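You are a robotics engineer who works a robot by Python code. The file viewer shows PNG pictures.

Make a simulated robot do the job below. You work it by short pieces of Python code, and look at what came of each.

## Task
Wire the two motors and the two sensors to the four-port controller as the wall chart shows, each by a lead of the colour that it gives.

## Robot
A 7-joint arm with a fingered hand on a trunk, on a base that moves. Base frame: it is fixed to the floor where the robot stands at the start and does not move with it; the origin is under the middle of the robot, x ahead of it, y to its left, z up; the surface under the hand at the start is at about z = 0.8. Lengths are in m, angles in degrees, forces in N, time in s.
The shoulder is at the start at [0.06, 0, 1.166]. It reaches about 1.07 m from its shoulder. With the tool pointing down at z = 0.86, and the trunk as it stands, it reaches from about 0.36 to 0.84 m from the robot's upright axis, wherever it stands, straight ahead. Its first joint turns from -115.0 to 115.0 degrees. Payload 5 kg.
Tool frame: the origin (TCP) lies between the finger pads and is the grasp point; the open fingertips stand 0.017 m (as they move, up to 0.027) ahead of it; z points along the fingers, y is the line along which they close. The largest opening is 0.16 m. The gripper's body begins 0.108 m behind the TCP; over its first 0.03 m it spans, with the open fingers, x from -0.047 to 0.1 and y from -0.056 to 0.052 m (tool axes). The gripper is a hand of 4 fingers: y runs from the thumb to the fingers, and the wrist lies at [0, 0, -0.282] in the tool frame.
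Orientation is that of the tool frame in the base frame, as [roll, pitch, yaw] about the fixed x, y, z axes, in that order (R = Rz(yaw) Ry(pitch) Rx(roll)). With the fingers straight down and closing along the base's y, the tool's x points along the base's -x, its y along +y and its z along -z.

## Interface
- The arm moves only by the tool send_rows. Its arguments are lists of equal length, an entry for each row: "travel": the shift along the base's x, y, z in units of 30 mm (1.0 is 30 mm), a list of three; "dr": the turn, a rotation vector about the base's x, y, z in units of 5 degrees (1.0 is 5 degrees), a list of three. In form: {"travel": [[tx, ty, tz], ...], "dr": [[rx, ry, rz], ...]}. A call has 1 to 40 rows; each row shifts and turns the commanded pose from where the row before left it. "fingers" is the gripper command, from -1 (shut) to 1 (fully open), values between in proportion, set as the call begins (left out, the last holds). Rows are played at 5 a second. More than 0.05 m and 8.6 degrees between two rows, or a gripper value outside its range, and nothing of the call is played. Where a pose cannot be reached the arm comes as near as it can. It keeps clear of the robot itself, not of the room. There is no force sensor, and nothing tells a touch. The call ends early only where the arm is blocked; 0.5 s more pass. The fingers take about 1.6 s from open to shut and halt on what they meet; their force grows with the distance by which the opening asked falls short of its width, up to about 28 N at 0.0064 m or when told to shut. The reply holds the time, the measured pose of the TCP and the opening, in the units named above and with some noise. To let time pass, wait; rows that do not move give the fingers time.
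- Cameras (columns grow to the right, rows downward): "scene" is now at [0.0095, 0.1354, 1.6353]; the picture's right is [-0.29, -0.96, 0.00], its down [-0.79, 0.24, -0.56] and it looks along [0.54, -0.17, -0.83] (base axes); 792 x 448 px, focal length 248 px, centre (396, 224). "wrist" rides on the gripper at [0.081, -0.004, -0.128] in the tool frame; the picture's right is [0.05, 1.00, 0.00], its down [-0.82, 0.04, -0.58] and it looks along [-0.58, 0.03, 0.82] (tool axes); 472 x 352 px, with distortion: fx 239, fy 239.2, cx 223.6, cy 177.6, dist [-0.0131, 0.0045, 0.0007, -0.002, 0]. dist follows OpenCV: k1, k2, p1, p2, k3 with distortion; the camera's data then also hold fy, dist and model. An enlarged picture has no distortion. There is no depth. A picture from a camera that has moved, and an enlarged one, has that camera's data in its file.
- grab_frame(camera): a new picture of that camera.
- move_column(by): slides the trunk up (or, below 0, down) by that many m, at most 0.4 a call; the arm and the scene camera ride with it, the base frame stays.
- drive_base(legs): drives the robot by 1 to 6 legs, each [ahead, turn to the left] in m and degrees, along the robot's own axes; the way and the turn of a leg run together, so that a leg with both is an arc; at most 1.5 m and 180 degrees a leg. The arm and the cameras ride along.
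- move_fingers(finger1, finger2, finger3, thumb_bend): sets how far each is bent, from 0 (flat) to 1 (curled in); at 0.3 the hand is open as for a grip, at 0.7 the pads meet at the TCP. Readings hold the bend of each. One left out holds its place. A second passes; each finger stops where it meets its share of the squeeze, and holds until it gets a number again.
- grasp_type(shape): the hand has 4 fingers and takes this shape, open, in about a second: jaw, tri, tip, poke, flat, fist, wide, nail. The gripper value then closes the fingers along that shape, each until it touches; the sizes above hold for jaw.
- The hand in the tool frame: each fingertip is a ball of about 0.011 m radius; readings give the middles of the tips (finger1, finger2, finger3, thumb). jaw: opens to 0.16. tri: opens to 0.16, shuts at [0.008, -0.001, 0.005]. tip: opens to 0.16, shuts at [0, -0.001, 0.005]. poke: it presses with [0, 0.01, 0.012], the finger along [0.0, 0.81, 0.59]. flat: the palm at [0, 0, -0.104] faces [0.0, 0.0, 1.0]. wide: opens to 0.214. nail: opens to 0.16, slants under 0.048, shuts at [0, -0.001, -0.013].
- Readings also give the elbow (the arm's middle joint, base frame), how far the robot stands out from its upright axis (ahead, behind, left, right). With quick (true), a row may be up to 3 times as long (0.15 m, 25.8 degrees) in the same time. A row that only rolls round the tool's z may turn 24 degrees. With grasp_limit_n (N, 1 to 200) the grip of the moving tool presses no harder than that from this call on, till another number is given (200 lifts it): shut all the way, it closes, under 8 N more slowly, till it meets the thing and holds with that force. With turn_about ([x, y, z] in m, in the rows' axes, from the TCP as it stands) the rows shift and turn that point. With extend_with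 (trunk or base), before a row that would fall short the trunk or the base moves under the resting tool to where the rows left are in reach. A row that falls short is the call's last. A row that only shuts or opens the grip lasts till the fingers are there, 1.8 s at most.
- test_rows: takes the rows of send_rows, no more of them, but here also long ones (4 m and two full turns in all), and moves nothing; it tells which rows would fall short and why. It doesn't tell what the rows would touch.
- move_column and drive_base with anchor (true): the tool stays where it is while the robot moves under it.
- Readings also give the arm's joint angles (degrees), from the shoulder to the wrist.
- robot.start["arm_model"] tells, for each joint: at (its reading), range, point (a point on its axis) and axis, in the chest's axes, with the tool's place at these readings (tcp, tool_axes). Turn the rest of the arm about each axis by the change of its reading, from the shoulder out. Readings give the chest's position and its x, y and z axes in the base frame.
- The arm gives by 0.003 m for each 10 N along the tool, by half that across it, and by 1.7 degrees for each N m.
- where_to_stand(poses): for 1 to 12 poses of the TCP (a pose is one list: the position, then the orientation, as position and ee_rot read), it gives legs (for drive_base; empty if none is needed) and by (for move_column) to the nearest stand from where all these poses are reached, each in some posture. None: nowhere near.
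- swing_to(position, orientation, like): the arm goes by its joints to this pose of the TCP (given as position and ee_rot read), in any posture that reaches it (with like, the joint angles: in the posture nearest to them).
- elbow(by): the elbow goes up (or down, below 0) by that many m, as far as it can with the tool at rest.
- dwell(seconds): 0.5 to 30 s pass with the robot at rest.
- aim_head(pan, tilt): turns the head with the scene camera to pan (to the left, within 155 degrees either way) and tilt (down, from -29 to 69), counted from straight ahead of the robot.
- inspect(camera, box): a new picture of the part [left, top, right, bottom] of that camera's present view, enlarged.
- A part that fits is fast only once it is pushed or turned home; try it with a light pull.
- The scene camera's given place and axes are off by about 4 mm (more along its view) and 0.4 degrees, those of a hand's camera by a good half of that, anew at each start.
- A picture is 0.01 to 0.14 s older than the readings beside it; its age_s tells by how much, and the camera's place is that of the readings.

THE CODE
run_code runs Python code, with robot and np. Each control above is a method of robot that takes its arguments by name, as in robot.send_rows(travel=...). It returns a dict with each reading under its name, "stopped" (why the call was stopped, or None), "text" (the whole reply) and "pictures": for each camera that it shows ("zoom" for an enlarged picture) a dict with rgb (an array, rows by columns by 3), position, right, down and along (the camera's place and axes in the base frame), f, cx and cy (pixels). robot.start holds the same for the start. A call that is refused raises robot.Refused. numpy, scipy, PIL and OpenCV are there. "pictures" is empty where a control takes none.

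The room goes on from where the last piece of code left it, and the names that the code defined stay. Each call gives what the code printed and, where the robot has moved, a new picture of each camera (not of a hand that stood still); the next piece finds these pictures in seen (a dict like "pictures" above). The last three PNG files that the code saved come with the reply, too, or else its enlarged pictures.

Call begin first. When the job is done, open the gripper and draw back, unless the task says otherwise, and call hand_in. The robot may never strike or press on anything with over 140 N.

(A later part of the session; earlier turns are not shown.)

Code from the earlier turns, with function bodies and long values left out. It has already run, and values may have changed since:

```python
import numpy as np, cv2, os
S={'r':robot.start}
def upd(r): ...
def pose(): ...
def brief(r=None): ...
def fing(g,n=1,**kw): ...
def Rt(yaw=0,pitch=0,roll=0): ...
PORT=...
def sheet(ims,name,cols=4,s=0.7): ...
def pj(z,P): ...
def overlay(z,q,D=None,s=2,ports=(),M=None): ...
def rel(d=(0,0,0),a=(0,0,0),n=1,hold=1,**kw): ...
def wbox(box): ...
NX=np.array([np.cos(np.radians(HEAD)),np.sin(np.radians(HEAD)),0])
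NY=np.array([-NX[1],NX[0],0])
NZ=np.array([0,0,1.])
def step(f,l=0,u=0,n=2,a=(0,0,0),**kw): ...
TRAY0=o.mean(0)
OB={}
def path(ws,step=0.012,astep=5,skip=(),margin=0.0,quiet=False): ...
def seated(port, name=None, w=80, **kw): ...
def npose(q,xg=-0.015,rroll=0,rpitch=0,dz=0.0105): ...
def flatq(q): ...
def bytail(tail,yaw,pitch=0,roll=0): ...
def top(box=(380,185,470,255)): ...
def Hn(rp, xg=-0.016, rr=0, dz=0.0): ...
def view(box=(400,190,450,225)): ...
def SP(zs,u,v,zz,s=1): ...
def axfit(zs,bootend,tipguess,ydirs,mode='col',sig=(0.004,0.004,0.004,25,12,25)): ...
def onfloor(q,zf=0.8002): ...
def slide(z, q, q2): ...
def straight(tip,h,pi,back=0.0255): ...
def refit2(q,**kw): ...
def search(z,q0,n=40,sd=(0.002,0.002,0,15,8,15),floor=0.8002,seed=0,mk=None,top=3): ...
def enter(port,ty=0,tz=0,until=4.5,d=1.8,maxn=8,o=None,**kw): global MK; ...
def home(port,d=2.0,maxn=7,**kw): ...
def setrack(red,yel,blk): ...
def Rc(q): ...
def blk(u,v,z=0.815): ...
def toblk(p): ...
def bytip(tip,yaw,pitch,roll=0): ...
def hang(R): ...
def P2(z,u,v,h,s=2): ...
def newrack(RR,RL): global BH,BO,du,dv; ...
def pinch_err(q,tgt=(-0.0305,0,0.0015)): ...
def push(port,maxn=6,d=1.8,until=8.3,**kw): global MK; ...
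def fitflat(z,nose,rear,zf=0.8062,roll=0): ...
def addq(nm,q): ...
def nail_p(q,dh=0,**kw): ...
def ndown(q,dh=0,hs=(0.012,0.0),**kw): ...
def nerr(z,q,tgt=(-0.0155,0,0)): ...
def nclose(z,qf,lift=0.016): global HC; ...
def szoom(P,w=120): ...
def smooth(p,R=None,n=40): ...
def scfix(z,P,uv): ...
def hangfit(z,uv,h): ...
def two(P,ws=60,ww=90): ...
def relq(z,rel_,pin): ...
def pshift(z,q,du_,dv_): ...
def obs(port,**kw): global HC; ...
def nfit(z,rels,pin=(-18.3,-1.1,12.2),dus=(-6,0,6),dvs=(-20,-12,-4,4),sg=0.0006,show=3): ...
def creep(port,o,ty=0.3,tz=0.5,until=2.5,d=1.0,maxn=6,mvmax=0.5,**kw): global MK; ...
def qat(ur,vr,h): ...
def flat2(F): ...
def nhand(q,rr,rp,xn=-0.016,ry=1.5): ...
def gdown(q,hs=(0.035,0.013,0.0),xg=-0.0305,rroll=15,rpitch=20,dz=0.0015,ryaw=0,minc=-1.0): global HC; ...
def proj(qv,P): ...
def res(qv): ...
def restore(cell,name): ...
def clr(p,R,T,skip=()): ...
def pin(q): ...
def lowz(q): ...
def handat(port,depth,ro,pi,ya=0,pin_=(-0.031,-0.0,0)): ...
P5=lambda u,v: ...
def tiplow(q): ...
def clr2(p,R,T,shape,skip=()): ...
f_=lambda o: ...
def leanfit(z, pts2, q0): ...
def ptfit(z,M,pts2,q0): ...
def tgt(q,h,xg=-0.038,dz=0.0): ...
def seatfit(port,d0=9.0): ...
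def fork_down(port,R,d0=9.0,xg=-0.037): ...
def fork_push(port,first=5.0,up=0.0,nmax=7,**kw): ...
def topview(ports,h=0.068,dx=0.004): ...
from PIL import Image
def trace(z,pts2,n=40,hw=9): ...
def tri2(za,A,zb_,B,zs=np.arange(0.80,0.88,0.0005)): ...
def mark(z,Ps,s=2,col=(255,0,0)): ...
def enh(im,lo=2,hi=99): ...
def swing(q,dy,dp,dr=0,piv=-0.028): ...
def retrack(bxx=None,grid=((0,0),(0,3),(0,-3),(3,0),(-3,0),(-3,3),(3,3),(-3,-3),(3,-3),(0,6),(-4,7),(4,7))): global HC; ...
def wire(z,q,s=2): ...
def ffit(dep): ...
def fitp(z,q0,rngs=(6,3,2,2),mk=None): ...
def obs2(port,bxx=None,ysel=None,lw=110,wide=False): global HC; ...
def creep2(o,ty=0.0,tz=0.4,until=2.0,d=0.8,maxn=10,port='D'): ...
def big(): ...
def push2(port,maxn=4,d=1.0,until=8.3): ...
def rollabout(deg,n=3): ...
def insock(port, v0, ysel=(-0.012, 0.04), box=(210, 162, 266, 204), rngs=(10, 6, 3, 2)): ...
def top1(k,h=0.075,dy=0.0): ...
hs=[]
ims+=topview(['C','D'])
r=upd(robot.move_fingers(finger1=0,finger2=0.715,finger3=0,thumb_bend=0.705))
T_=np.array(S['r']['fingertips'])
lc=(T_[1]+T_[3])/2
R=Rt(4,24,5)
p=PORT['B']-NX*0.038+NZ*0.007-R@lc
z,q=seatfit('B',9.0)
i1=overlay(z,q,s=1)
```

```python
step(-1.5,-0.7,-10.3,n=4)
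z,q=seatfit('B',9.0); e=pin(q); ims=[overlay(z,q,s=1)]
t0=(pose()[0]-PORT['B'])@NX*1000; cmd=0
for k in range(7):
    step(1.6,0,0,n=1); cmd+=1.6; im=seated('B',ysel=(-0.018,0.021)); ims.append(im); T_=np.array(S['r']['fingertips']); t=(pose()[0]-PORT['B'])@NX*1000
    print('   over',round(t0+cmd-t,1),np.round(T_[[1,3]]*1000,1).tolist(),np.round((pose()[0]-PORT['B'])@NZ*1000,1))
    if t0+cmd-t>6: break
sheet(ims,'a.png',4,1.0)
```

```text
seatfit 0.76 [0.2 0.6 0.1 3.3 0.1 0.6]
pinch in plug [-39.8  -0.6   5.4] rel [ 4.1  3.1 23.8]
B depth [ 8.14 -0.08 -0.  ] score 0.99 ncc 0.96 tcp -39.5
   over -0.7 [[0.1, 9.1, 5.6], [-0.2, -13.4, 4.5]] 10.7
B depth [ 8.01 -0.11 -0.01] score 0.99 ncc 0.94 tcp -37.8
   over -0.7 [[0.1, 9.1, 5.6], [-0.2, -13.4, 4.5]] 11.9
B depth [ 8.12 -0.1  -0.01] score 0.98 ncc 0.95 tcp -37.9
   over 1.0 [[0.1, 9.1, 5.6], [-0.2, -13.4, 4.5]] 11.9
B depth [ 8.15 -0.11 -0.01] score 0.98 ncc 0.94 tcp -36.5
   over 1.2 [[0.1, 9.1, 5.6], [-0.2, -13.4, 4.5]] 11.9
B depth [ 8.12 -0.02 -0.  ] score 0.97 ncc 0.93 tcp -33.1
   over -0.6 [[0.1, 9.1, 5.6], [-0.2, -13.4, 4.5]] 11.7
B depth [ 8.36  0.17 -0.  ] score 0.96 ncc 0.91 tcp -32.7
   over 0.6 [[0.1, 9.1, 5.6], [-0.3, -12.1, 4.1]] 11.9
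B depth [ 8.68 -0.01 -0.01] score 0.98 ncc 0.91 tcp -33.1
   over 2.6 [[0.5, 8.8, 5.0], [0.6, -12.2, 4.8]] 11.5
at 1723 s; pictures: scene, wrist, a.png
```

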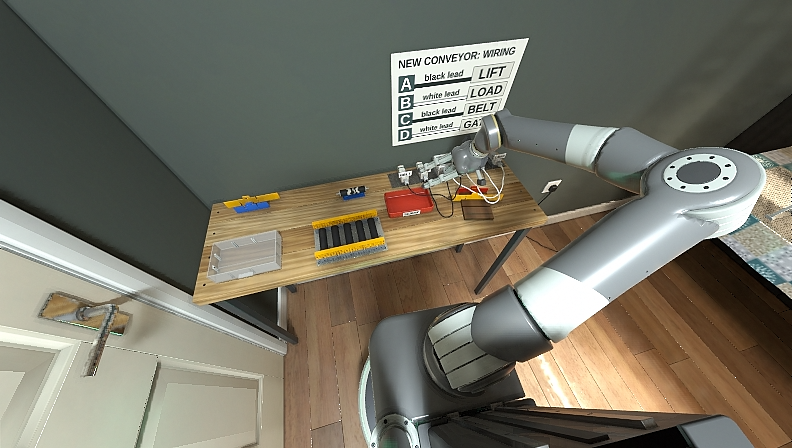

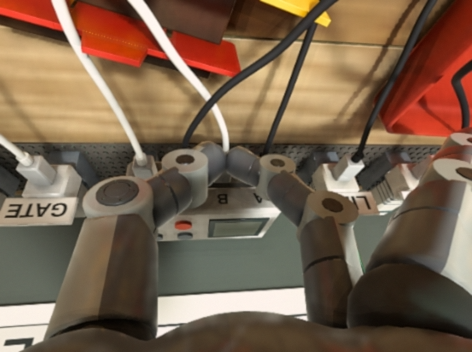

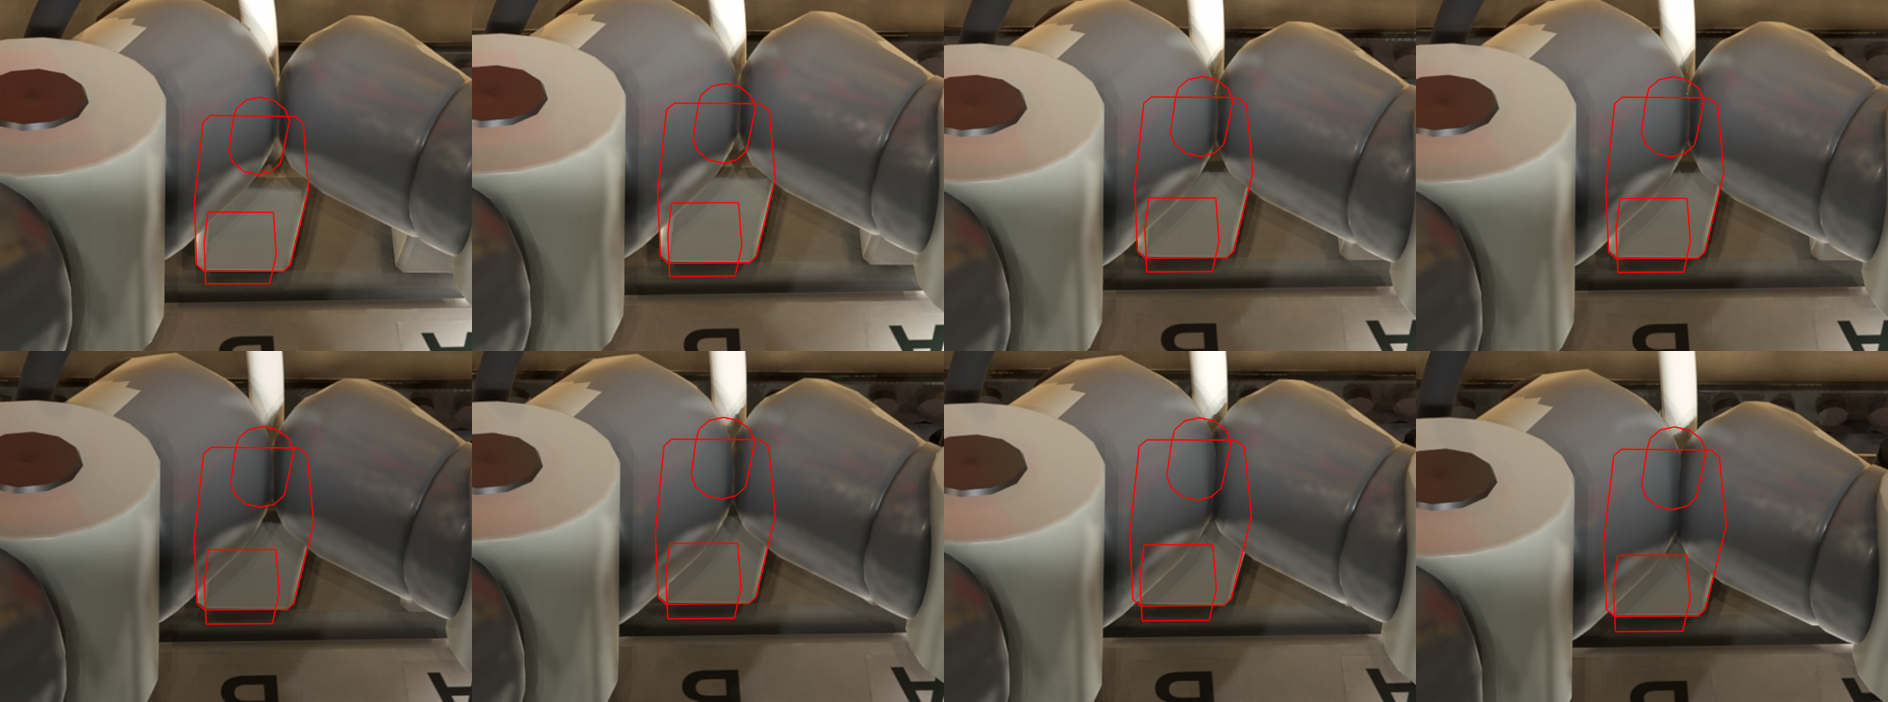

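```python
for k in range(3):
    step(1.4,0,0,n=1); cmd+=1.4; im=seated('B',ysel=(-0.018,0.021)); ims.append(im); T_=np.array(S['r']['fingertips']); t=(pose()[0]-PORT['B'])@NX*1000
    print('   over',round(t0+cmd-t,1),np.round(T_[[1,3]]*1000,1).tolist(),np.round((pose()[0]-PORT['B'])@NZ*1000,1))
    if t0+cmd-t>5: break
over=t0+cmd-t
step(-over+1,0,0,n=3); im=seated('B',ysel=(-0.018,0.021))
step(-3,0,2.5,n=3); im=seated('B',ysel=(-0.018,0.021))
step(-2,0,18,n=5); step(-5,0,30,n=4); fing(-0.3,4,grasp_limit_n=5)
ims=topview(['A','B']); ims+=topview(['C','D'])
sheet(ims,'a.png',2,2.0)
```

```text
B depth [ 9.06  0.17 -0.  ] score 0.99 ncc 0.91 tcp -30.9
   over 1.7 [[-0.3, 8.0, 5.2], [0.1, -13.9, 2.8]] 12.0
B depth [ 8.68  0.01 -0.02] score 0.97 ncc 0.9 tcp -32.8
   over 5.1 [[0.2, 9.9, 6.6], [-0.2, -10.7, 5.3]] 11.5
B depth [ 8.8   0.03 -0.01] score 0.99 ncc 0.93 tcp -32.3
B depth [ 8.97  0.14 -0.01] score 0.93 ncc 0.92 tcp -35.6
g -0.3 w 0.0546 bend [0.0, 0.56, 0.01, 0.56] tips [[0.0304, 0.1256, -0.0148], [-0.0001, 0.0378, 0.0061], [-0.0303, 0.1251, -0.0154], [-0.0003, -0.04, 0.0043]]
t 1732.6 pos [0.6407, -0.2411, 0.9016] rot [179.8, 0.3, -176.3] w 0.0546 stop None J [50.9, 50.4, 61.5, 77.9, -70.9, 91.4, -110.6] elbow [0.251, -0.2839, 1.2474]
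A depth [ 9.37 -0.09 -0.  ] score 0.95 ncc 0.98 tcp 4.9
B depth [ 9.38 -0.18  0.03] score 0.92 ncc 0.98 tcp 4.9
t 1734.4 pos [0.6437, -0.2979, 0.906] rot [179.8, -0.3, -175.9] w 0.0546 stop None J [51.8, 52.3, 59.2, 71.4, -72.2, 95.0, -119.2] elbow [0.2566, -0.2965, 1.2354]
C depth [ 9.49  0.   -0.  ] score 0.94 ncc 0.98 tcp 3.6
D depth [9.49 0.08 0.05] score 0.95 ncc 0.98 tcp 3.7
at 1735 s; pictures: scene, wrist, a.png
```

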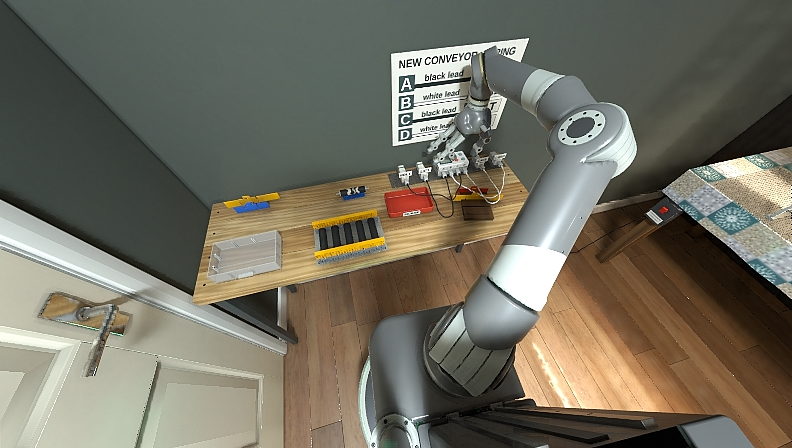

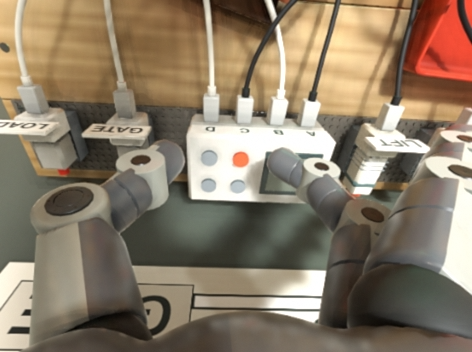

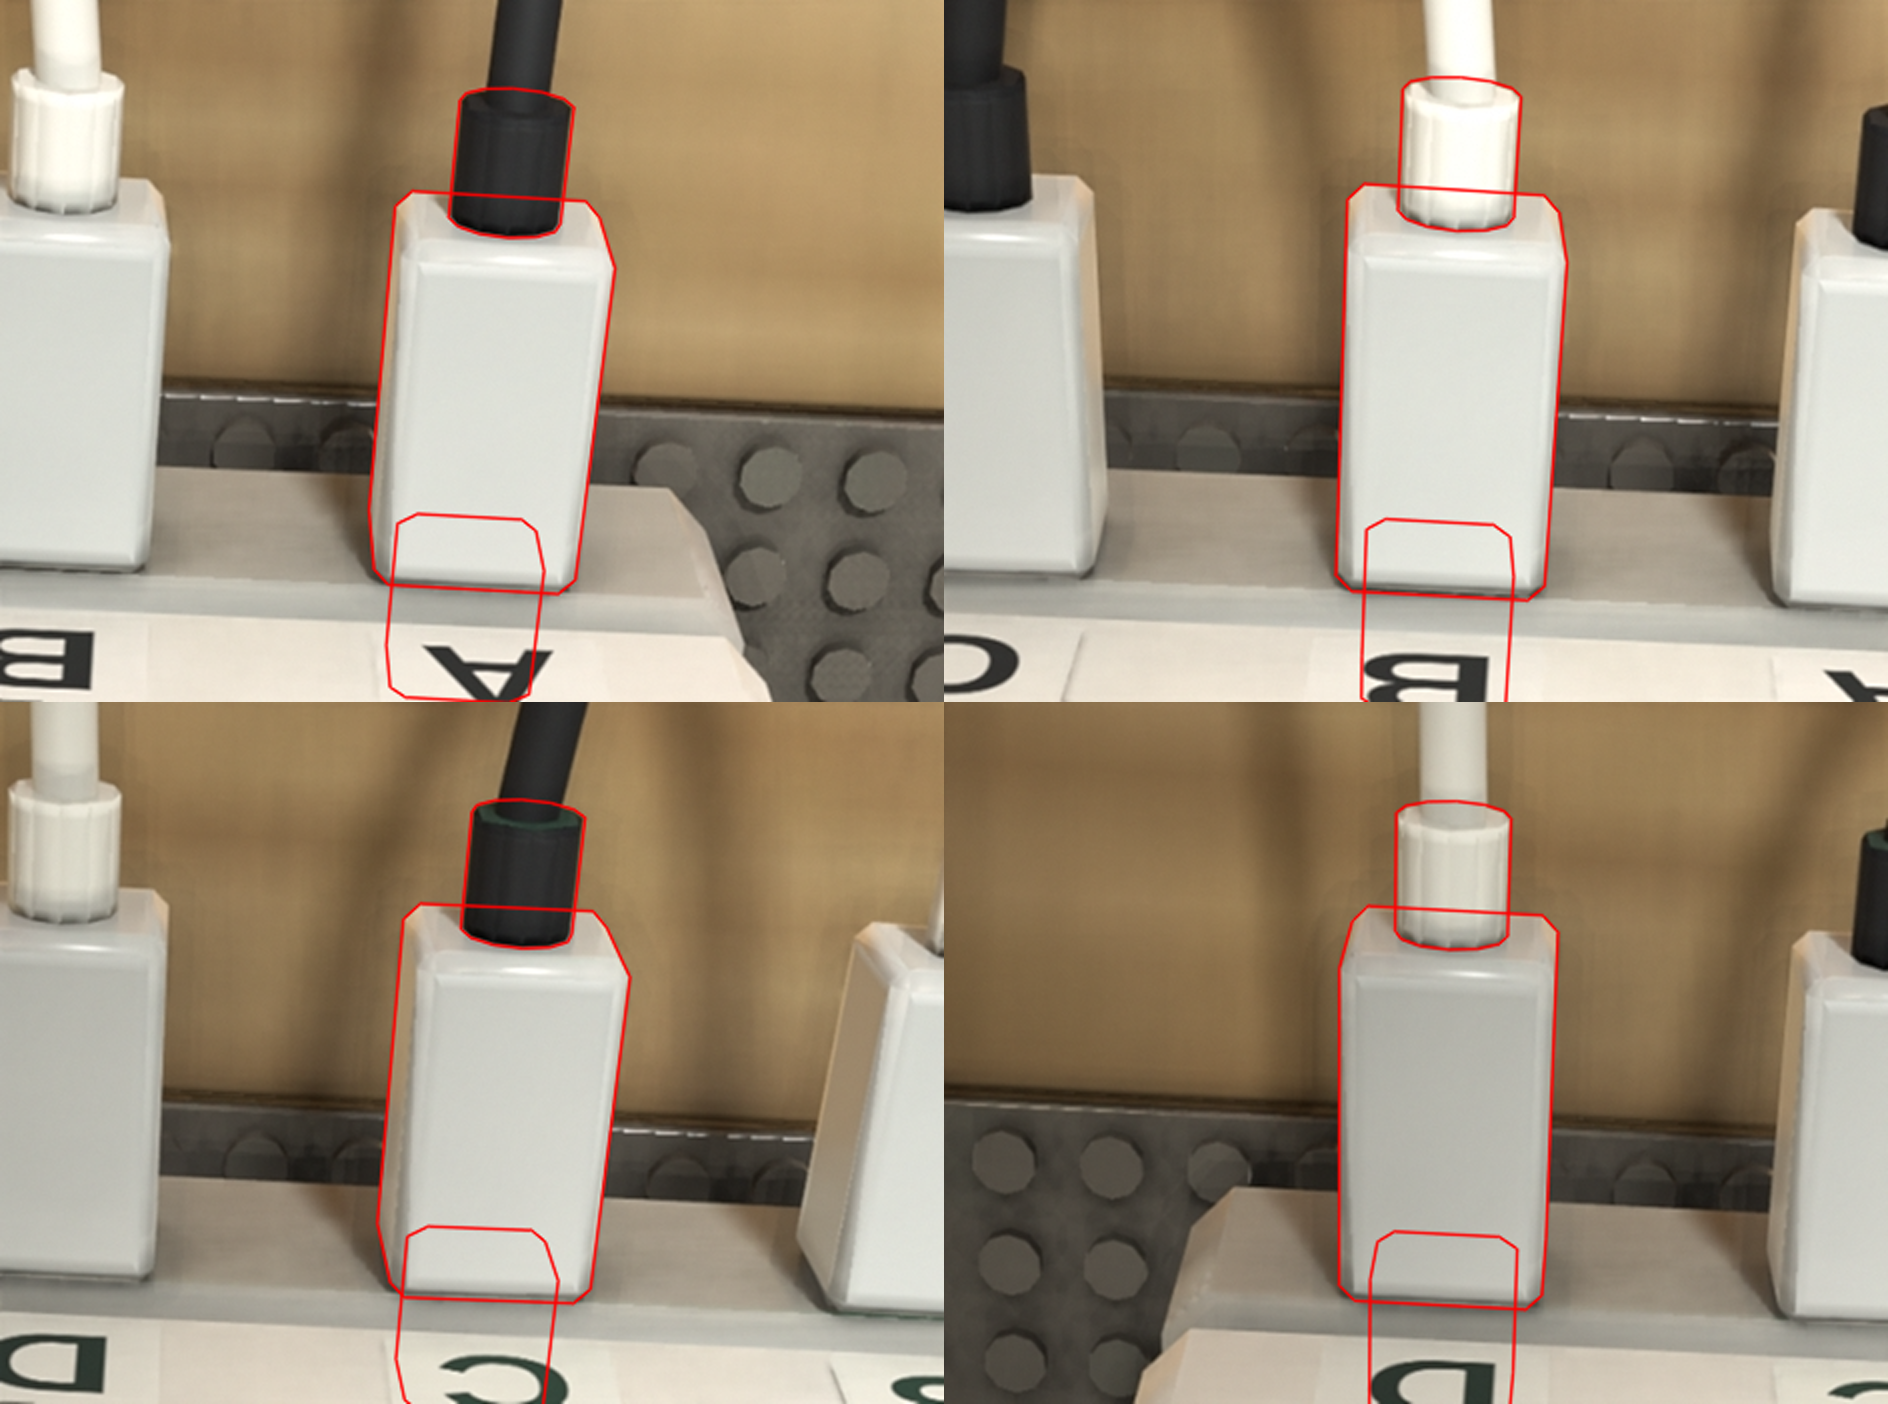

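```python
path([(np.array([0.58,-0.28,0.95]),Rt(4,0,0)),(np.array([0.56,-0.16,0.98]),Rt(4,0,0))],step=0.02); fing(0.3,4)
zt=wbox((0,0,472,352)); Image.fromarray(zt['rgb']).resize((1416,1056),Image.LANCZOS).save('w.png')
st=robot.start['pictures']['scene']; print({k:v for k,v in st.items() if k!='rgb'})
u=pj({k:(np.array(v) if k!='rgb' else v) for k,v in st.items()},np.array([[0.54,-0.2,0.81]]))[0]; print(u)
x0,y0=int(u[0])-80,int(u[1])-45
Image.fromarray(np.asarray(st['rgb']).astype(np.uint8)[y0:y0+90,x0:x0+160]).resize((1280,720),Image.LANCZOS).save('s0.png')
zs=szoom([0.54,-0.22,0.81],170); Image.fromarray(zs['rgb']).resize((1584,896),Image.LANCZOS).save('zs.png')
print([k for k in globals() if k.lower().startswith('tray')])
```

```text
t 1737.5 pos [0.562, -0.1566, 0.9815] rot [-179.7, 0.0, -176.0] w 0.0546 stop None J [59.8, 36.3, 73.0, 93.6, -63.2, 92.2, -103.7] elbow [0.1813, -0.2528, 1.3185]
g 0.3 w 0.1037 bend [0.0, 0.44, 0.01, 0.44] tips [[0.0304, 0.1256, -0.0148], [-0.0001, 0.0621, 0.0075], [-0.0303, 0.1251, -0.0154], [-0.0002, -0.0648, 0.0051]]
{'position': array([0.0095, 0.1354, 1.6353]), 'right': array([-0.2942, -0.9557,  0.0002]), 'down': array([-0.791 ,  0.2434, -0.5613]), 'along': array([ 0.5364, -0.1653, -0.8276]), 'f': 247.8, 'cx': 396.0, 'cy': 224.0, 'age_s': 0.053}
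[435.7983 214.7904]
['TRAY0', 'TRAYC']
at 1739 s; pictures: scene, wrist, w.png, s0.png, zs.png
```

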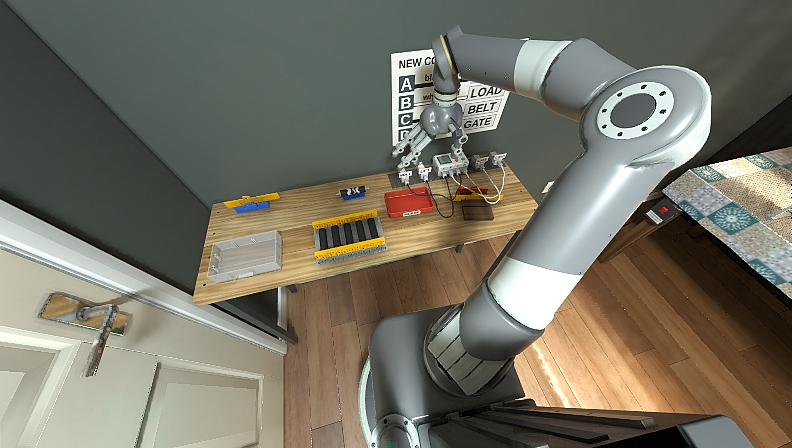

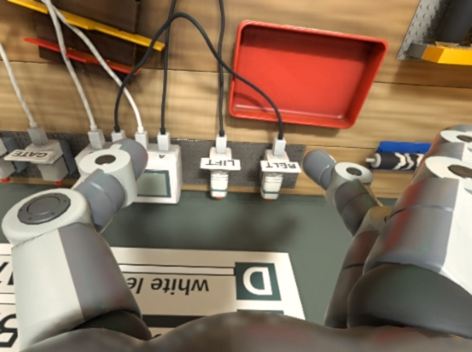

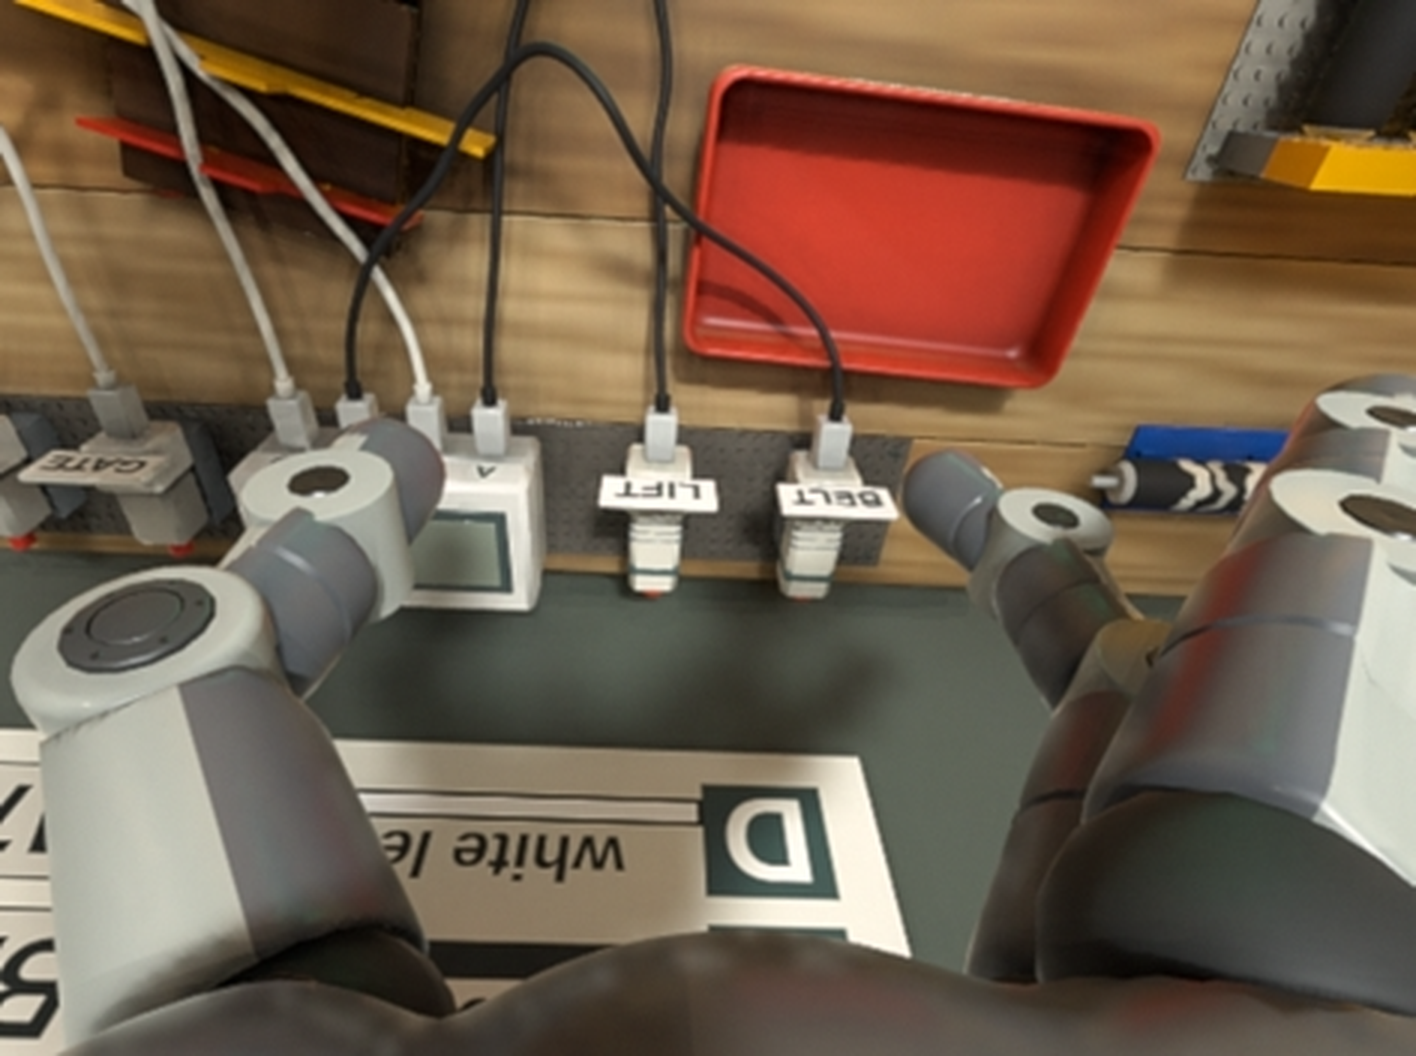

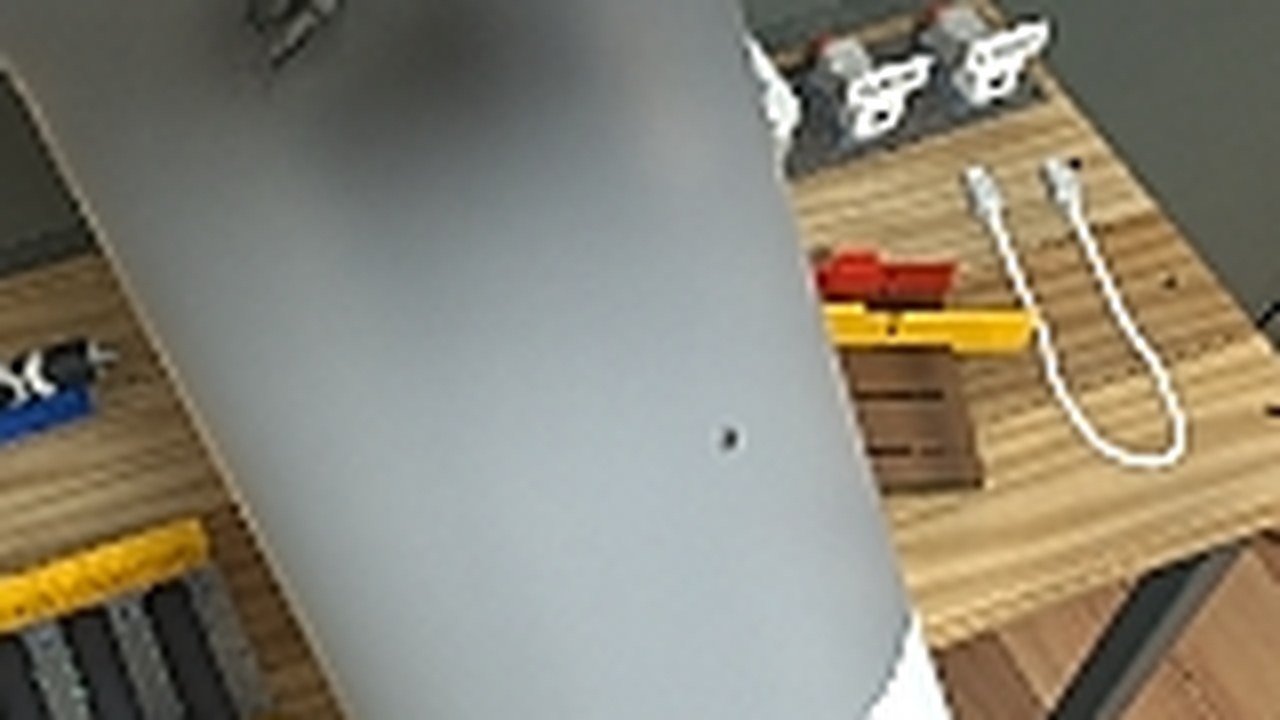

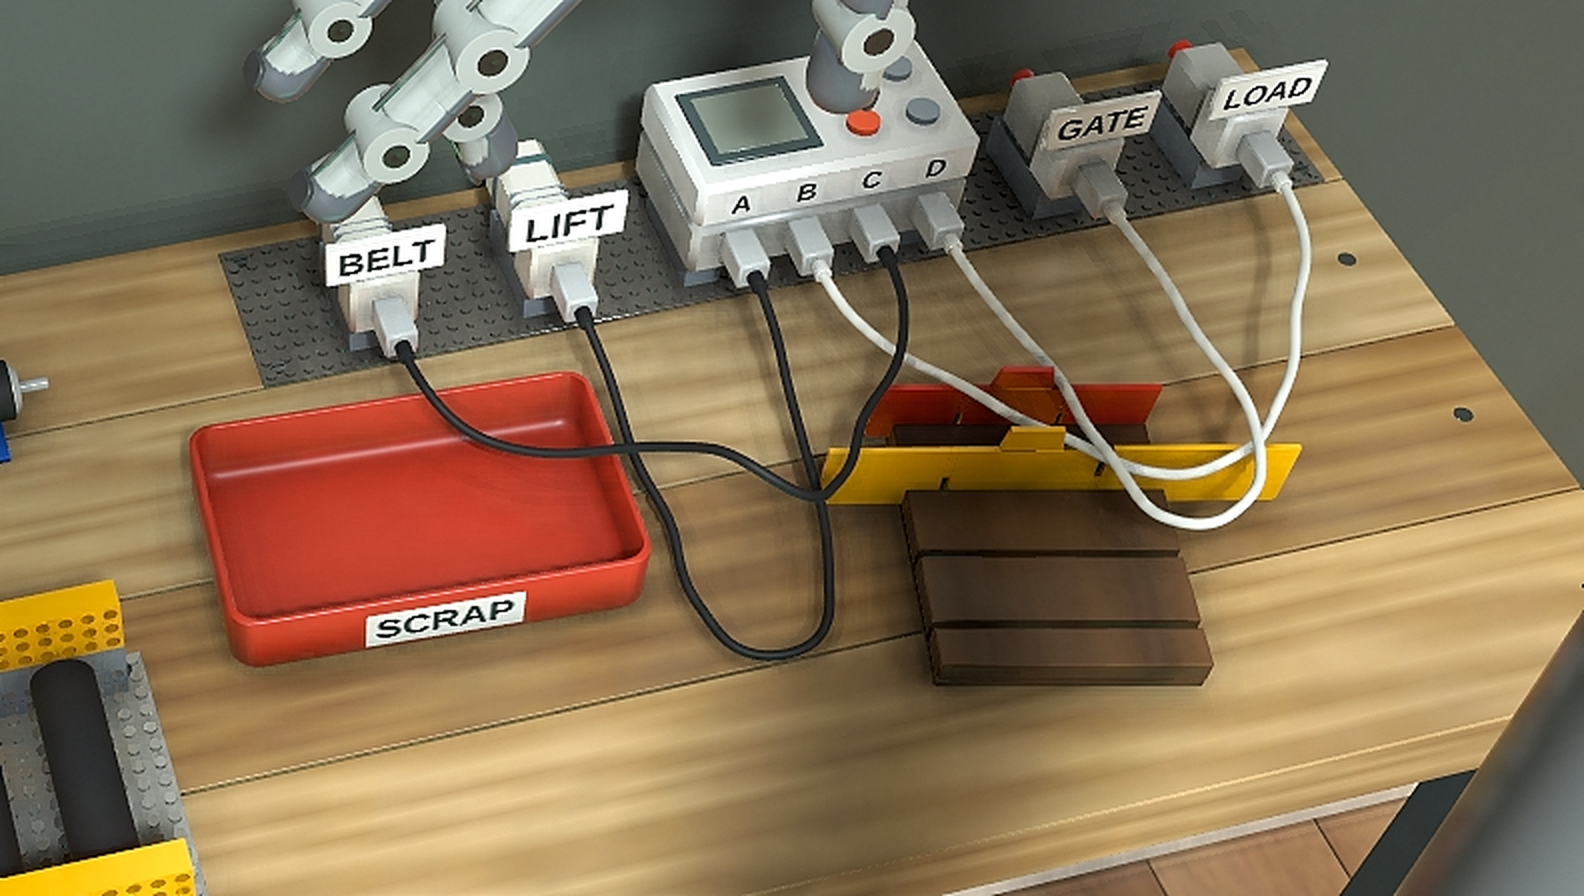

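```python
def traycorners(z,pts,s): 
    C=np.array([P2(z,u,v,0.830,s) for u,v in pts]); return C
C=traycorners(zt,[(716,63),(1165,122),(1048,394),(680,351)],3); print(np.round(C,4),np.round(C.mean(0),4),TRAY0,np.linalg.norm(C.mean(0)[:2]-np.array(TRAY0)[:2]))
for k in ('tray0','tray1','tray2','tray3','conv','roller'): print(k,np.round(OB[k][0],3),np.round(OB[k][2],3))
TC=np.array([[0.03,0.1249,-0.0153],[0.0001,0.0091,0.0056],[-0.03,0.122,-0.012],[-0.0002,-0.0134,0.0045]]); lc=(TC[1]+TC[3])/2
for k in ('LIFT','BELT','LOAD'):
    for pt,ro in ((24,5),(30,8)):
        R=Rt(4,pt,ro); print(k,pt,ro,[[c for c in clr2(PORT[k]+NX*xg+NZ*0.007-R@lc,R,TC,'tip') if c[1] not in('plug'+k,'boot'+k)][:3] for xg in(-0.037,-0.030)])
```

```text
[[ 0.4823 -0.1517  0.83  ]
 [ 0.4804  0.0056  0.83  ]
 [ 0.5821  0.0088  0.83  ]
 [ 0.5821 -0.1507  0.83  ]] [ 0.5317 -0.072   0.83  ] [ 0.5634 -0.0972  0.83  ] 0.04045021286423521
tray0 [ 0.486 -0.071  0.815] [0.08  0.002 0.015]
tray1 [0.532 0.01  0.815] [0.047 0.002 0.015]
tray2 [ 0.581 -0.07   0.815] [0.08  0.002 0.015]
tray3 [ 0.535 -0.151  0.815] [0.047 0.002 0.015]
conv [0.428 0.148 0.826] [0.06  0.106 0.026]
roller [0.622 0.115 0.815] [0.028 0.055 0.015]
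LIFT 24 5 [[(4.6, 'tray2', 'f2_0'), (5.9, 'tray3', 'f2_0'), (22.1, 'BELTlab', 'f3_0')], [(9.0, 'tray2', 'f2_0'), (10.7, 'tray3', 'f2_0'), (17.2, 'LIFT', 'thumb0')]]
LIFT 30 8 [[(4.8, 'tray2', 'f2_0'), (6.0, 'tray3', 'f2_0'), (23.8, 'LIFT', 'thumb0')], [(9.1, 'tray2', 'f2_0'), (10.8, 'tray3', 'f2_0'), (16.8, 'LIFT', 'thumb0')]]
BELT 24 5 [[(1.6, 'tray2', 'thumb0'), (24.2, 'BELT', 'thumb0'), (27.1, 'table', 'thumbnail')], [(5.7, 'tray2', 'thumb0'), (17.2, 'BELT', 'thumb0'), (20.5, 'BELTlab', 'thumb0')]]
BELT 30 8 [[(1.3, 'tray2', 'thumb0'), (23.8, 'BELT', 'thumb0'), (27.0, 'BELTlab', 'thumb0')], [(5.6, 'tray2', 'thumb0'), (16.8, 'BELT', 'thumb0'), (20.3, 'BELTlab', 'thumb0')]]
LOAD 24 5 [[(13.2, 'ctrl', 'f3_0'), (18.5, 'redtab', 'f1_0'), (22.0, 'GATElab', 'f3_0')], [(7.7, 'ctrl', 'f3_0'), (17.2, 'LOAD', 'thumb0'), (17.5, 'GATElab', 'f3_0')]]
LOAD 30 8 [[(16.5, 'redtab', 'f1_0'), (21.8, 'red', 'f1_0'), (23.1, 'ctrl', 'f3_0')], [(16.8, 'LOAD', 'thumb0'), (17.7, 'ctrl', 'f3_0'), (20.3, 'LOADlab', 'thumb0')]]
at 1739 s; pictures: none, as the robot has not moved
```

```python
def shutpinch():
    fing(-0.95,4,grasp_limit_n=14); r=upd(robot.move_fingers(finger1=0,finger2=0.715,finger3=0,thumb_bend=0.705)); print(r['fingertips'])
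def tap(port,R,h=0.007,xg=-0.0365):
    T_=np.array(S['r']['fingertips']); lc=(T_[1]+T_[3])/2; p=PORT[port]+NX*xg+NZ*h-R@lc; sk=('plug'+port,'boot'+port)
    path([(p+NZ*0.045,R)],step=0.012,astep=4); path([(p+NZ*0.010,R)],step=0.006,skip=sk); rel()
    pc=lambda:np.array([NX,NY,NZ])@(pose()[0]+pose()[1]@lc-PORT[port])*1000
    e=np.array([xg*1000,-0.7,h*1000])-pc(); assert np.abs(e).max()<15; step(*e,n=4); print('pinch',np.round(pc(),1))
    ims=[seated(port)]; t0=pc()[0]; cmd=0
    for k in range(9):
        step(1.5,0,0,n=1); cmd+=1.5; ims.append(seated(port)); over=t0+cmd-pc()[0]; print('   over',round(over,1),np.round(pc(),1))
        if over>4.5 or pc()[0]>-27.5: break
    step(-max(over-1,0),0,0,n=2); step(-2.5,0,3,n=3); step(-1,0,18,n=5); step(-5,0,30,n=4)
    return ims
shutpinch()
ims=tap('LIFT',Rt(4,24,5)); fing(-0.3,4,grasp_limit_n=5); im=top1('LIFT')
sheet([ims[0],ims[-1],im],'a.png',3,1.3)
```

```text
g -0.95 w 0.0028 bend [0.01, 0.69, 0.02, 0.69] tips [[0.0304, 0.1256, -0.0148], [0.0004, 0.0117, 0.0072], [-0.0302, 0.124, -0.0147], [0.0002, -0.0147, 0.0043]]
[[0.0295, 0.1267, -0.0151], [0.0002, 0.009, 0.0044], [-0.0303, 0.1264, -0.0167], [-0.0001, -0.013, 0.0035]]
t 1746.8 pos [0.5912, -0.156, 0.8911] rot [175.0, 23.8, -176.1] w 0.1286 stop None J [75.2, 42.7, 79.2, 115.4, -65.3, 47.1, -79.2] elbow [0.1379, -0.3143, 1.2946]
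t 1748.3 pos [0.5913, -0.1559, 0.8576] rot [175.1, 24.4, -175.6] w 0.1286 stop None J [72.9, 43.9, 74.6, 117.3, -68.2, 41.9, -75.4] elbow [0.1466, -0.3195, 1.2857]
pinch [-35.6  -1.4   6.8]
LIFT depth [ 8.42 -0.05  0.  ] score 0.97 ncc 0.99 tcp -37.2
LIFT depth [ 8.58 -0.14 -0.  ] score 0.98 ncc 0.99 tcp -34.4
   over -1.3 [-32.7  -1.2   7.6]
LIFT depth [ 8.56 -0.11 -0.  ] score 0.99 ncc 0.99 tcp -34.5
   over 0.3 [-32.8  -1.3   7.8]
LIFT depth [ 8.84 -0.17 -0.01] score 0.97 ncc 0.98 tcp -34.1
   over 1.4 [-32.5  -0.4   7.4]
LIFT depth [ 8.82 -0.09 -0.02] score 0.96 ncc 0.97 tcp -32.2
   over 1.0 [-30.5   0.3   7.2]
LIFT depth [10.97  0.28  0.  ] score 0.99 ncc 0.97 tcp -33.0
   over 3.3 [-31.3  -0.9   6.7]
LIFT depth [ 9.22 -0.05 -0.01] score 0.97 ncc 0.97 tcp -32.6
   over 4.4 [-30.9  -2.8   7.9]
LIFT depth [ 9.33 -0.03 -0.  ] score 0.96 ncc 0.99 tcp -30.6
   over 3.9 [-29.   -1.6   6.9]
LIFT depth [ 9.72  0.1  -0.  ] score 0.97 ncc 0.99 tcp -29.5
   over 4.3 [-27.9  -1.4   7. ]
LIFT depth [9.54 0.12 0.  ] score 0.97 ncc 0.97 tcp -30.5
   over 6.8 [-28.8  -3.7   8.7]
g -0.3 w 0.0568 bend [0.01, 0.56, 0.02, 0.56] tips [[0.0296, 0.1253, -0.0149], [-0.0004, 0.0385, 0.0059], [-0.0307, 0.1239, -0.0147], [-0.0003, -0.0414, 0.0038]]
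t 1765.5 pos [0.6362, -0.1518, 0.9103] rot [179.7, 0.0, -176.1] w 0.0569 stop None J [45.5, 46.5, 61.5, 83.3, -67.2, 88.7, -101.5] elbow [0.2601, -0.2526, 1.2687]
LIFT depth [ 9.35 -0.19 -0.  ] score 0.92 ncc 0.99 tcp 6.4
at 1766 s; pictures: scene, wrist, a.png
```

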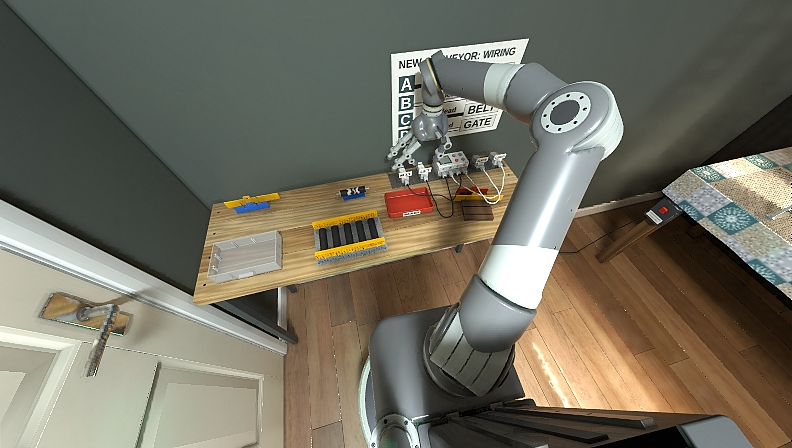

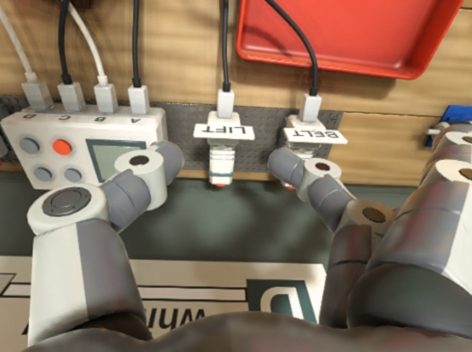

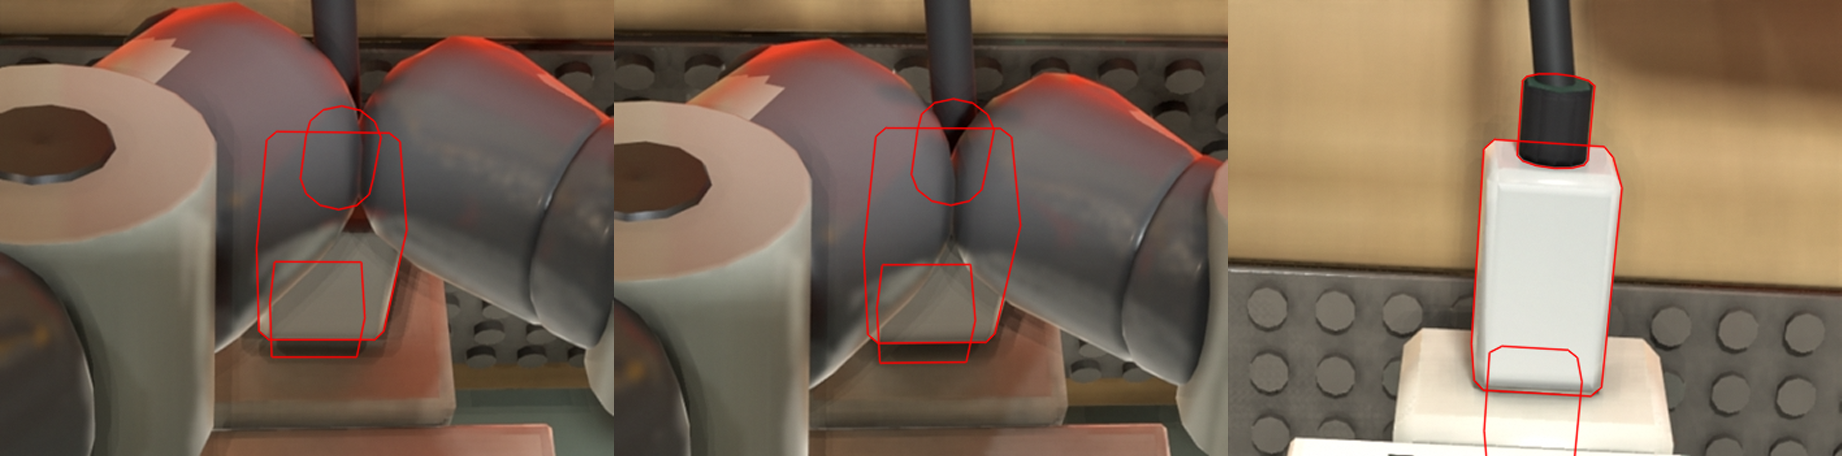

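```python
path([(np.array([0.595,-0.085,0.91]),Rt(4,10,3))],step=0.015,astep=4)
shutpinch()
ims=tap('BELT',Rt(4,24,5),h=0.008,xg=-0.0355); fing(-0.3,4,grasp_limit_n=5); im=top1('BELT')
sheet([ims[0],ims[-1],im],'a.png',3,1.3)
```

```text
t 1767.6 pos [0.5925, -0.0864, 0.9117] rot [177.4, 9.9, -176.1] w 0.0569 stop None J [56.8, 40.1, 73.2, 103.8, -62.4, 68.9, -83.5] elbow [0.1999, -0.2589, 1.3025]
g -0.95 w 0.0042 bend [0.01, 0.69, 0.02, 0.69] tips [[0.0296, 0.1253, -0.0149], [-0.0001, 0.0124, 0.006], [-0.0304, 0.1231, -0.0135], [-0.0002, -0.0154, 0.0033]]
[[0.0304, 0.1273, -0.0172], [0.0001, 0.0089, 0.0064], [-0.0304, 0.1231, -0.0135], [0.0, -0.0135, 0.0042]]
t 1772.8 pos [0.59, -0.0777, 0.8926] rot [175.1, 23.9, -176.0] w 0.1296 stop None J [67.7, 38.8, 79.0, 118.3, -66.8, 44.8, -67.2] elbow [0.1593, -0.2772, 1.3126]
t 1774.4 pos [0.5875, -0.0817, 0.8596] rot [174.6, 24.7, -176.2] w 0.1296 stop None J [65.7, 39.8, 74.3, 120.5, -69.9, 39.3, -62.5] elbow [0.1688, -0.2813, 1.3074]
pinch [-37.1  -0.5   6.2]
BELT depth [8.26 0.   0.01] score 0.98 ncc 0.98 tcp -39.3
BELT depth [ 8.4  -0.06  0.01] score 0.98 ncc 0.97 tcp -36.9
   over -0.9 [-34.7  -0.4   8.2]
BELT depth [ 8.32 -0.06  0.01] score 0.98 ncc 0.96 tcp -36.3
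   over 0.0 [-34.1  -1.1   7.9]
BELT depth [ 8.25 -0.16  0.  ] score 0.96 ncc 0.96 tcp -34.7
   over -0.1 [-32.5  -1.9   8.8]
BELT depth [ 8.09 -0.08  0.01] score 0.97 ncc 0.95 tcp -33.4
   over 0.1 [-31.2  -0.8   7.8]
BELT depth [ 8.74 -0.04 -0.  ] score 0.97 ncc 0.95 tcp -32.6
   over 0.8 [-30.3  -1.4   7.4]
BELT depth [ 8.19 -0.06  0.  ] score 0.98 ncc 0.94 tcp -32.2
   over 1.9 [-30.   -1.6   7.2]
BELT depth [9.26 0.06 0.05] score 0.89 ncc 0.93 tcp -31.0
   over 2.2 [-28.8  -0.5   9.2]
BELT depth [ 9.27 -0.03  0.  ] score 1.0 ncc 0.96 tcp -29.1
   over 1.8 [-26.9   0.7   7.7]
g -0.3 w 0.054 bend [0.01, 0.56, 0.02, 0.57] tips [[0.0301, 0.1242, -0.0147], [0.0003, 0.0374, 0.0065], [-0.0299, 0.1235, -0.0142], [-0.0008, -0.0391, 0.0057]]
t 1790.2 pos [0.6307, -0.0774, 0.9121] rot [179.9, 0.2, -176.1] w 0.054 stop None J [40.1, 44.8, 62.0, 86.2, -66.0, 87.2, -93.3] elbow [0.2712, -0.2244, 1.2779]
BELT depth [ 9.38 -0.18 -0.06] score 0.88 ncc 0.99 tcp 5.6
at 1791 s; pictures: scene, wrist, a.png
```

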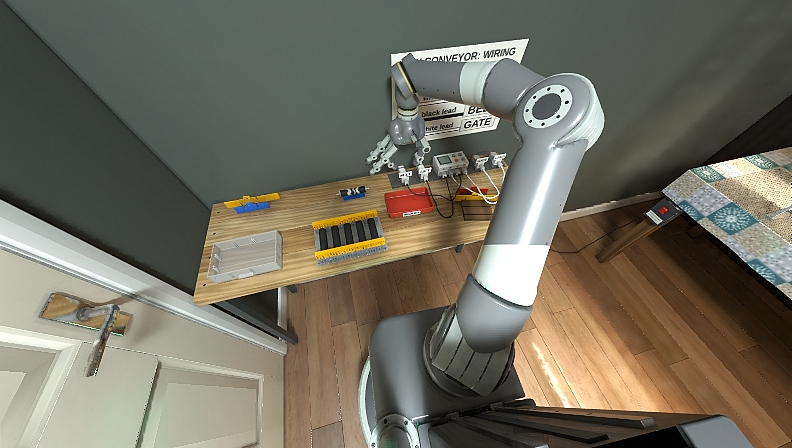

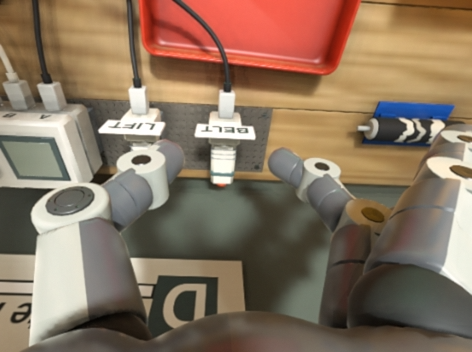

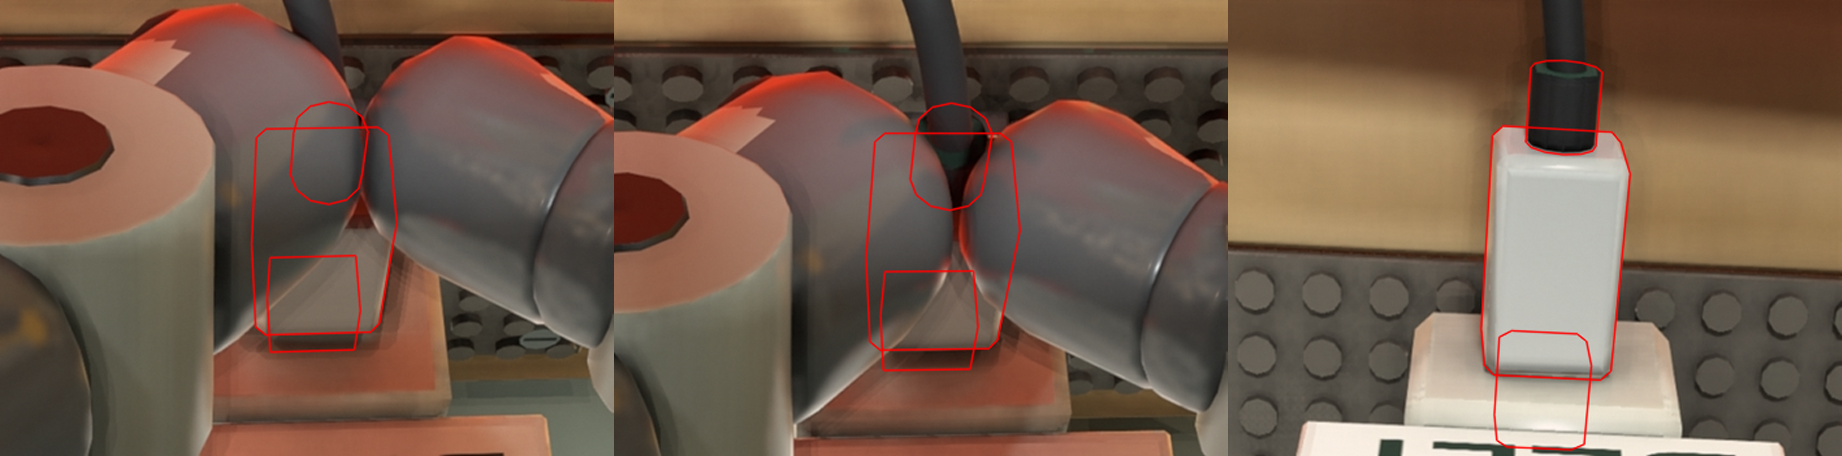

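```python
path([(np.array([0.56,-0.075,0.92]),Rt(0,5,5)),(np.array([0.47,-0.072,0.92]),Rt(0,8,12))],step=0.02,astep=4)
shutpinch(); T_=np.array(S['r']['fingertips']); lc=(T_[1]+T_[3])/2
for yw in (0,-10):
  for ro in (8,12,16):
    R=Rt(yw,8,ro); print(yw,ro,clr2(np.array([0.464,-0.071,0.8255])-R@lc,R,T_,'tip')[:4])
zt=wbox((0,0,472,352)); Image.fromarray(zt['rgb']).resize((1416,1056),Image.LANCZOS).save('w.png')
```

```text
t 1793.0 pos [0.4668, -0.0727, 0.9199] rot [168.0, 8.0, -180.0] w 0.0542 stop None J [84.1, 36.9, 93.6, 123.2, -49.7, 62.5, -82.9] elbow [0.0919, -0.2902, 1.3256]
g -0.95 w 0.0047 bend [0.01, 0.69, 0.03, 0.69] tips [[0.0301, 0.1242, -0.0147], [-0.0005, 0.0119, 0.0057], [-0.0301, 0.1217, -0.0114], [-0.0008, -0.0156, 0.0037]]
[[0.0305, 0.1259, -0.0155], [-0.0003, 0.0092, 0.0039], [-0.0305, 0.1175, -0.0094], [-0.0005, -0.0124, 0.0044]]
0 8 [(-6.0, 'conv', 'f1_0'), (6.9, 'table', 'thumbnail'), (7.6, 'tray0', 'thumbdrum1'), (32.9, 'tray1', 'f3_0')]
0 12 [(2.5, 'conv', 'f1_0'), (5.9, 'table', 'thumbnail'), (7.4, 'tray0', 'thumbdrum1'), (28.1, 'tray3', 'thumbdrum2')]
0 16 [(5.1, 'table', 'thumbnail'), (7.1, 'tray0', 'thumbdrum1'), (10.7, 'conv', 'f1_0'), (23.2, 'tray3', 'thumbdrum2')]
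-10 8 [(-6.0, 'conv', 'f1_0'), (6.9, 'table', 'thumbnail'), (7.4, 'tray0', 'f2_0'), (28.3, 'tray1', 'f3_0')]
-10 12 [(2.5, 'conv', 'f1_0'), (5.9, 'table', 'thumbnail'), (7.6, 'tray0', 'f2_0'), (33.1, 'tray1', 'f3_0')]
-10 16 [(5.1, 'table', 'thumbnail'), (7.9, 'tray0', 'f2_0'), (10.7, 'conv', 'f1_0'), (31.1, 'tray3', 'thumbdrum2')]
at 1797 s; pictures: scene, wrist, w.png
```

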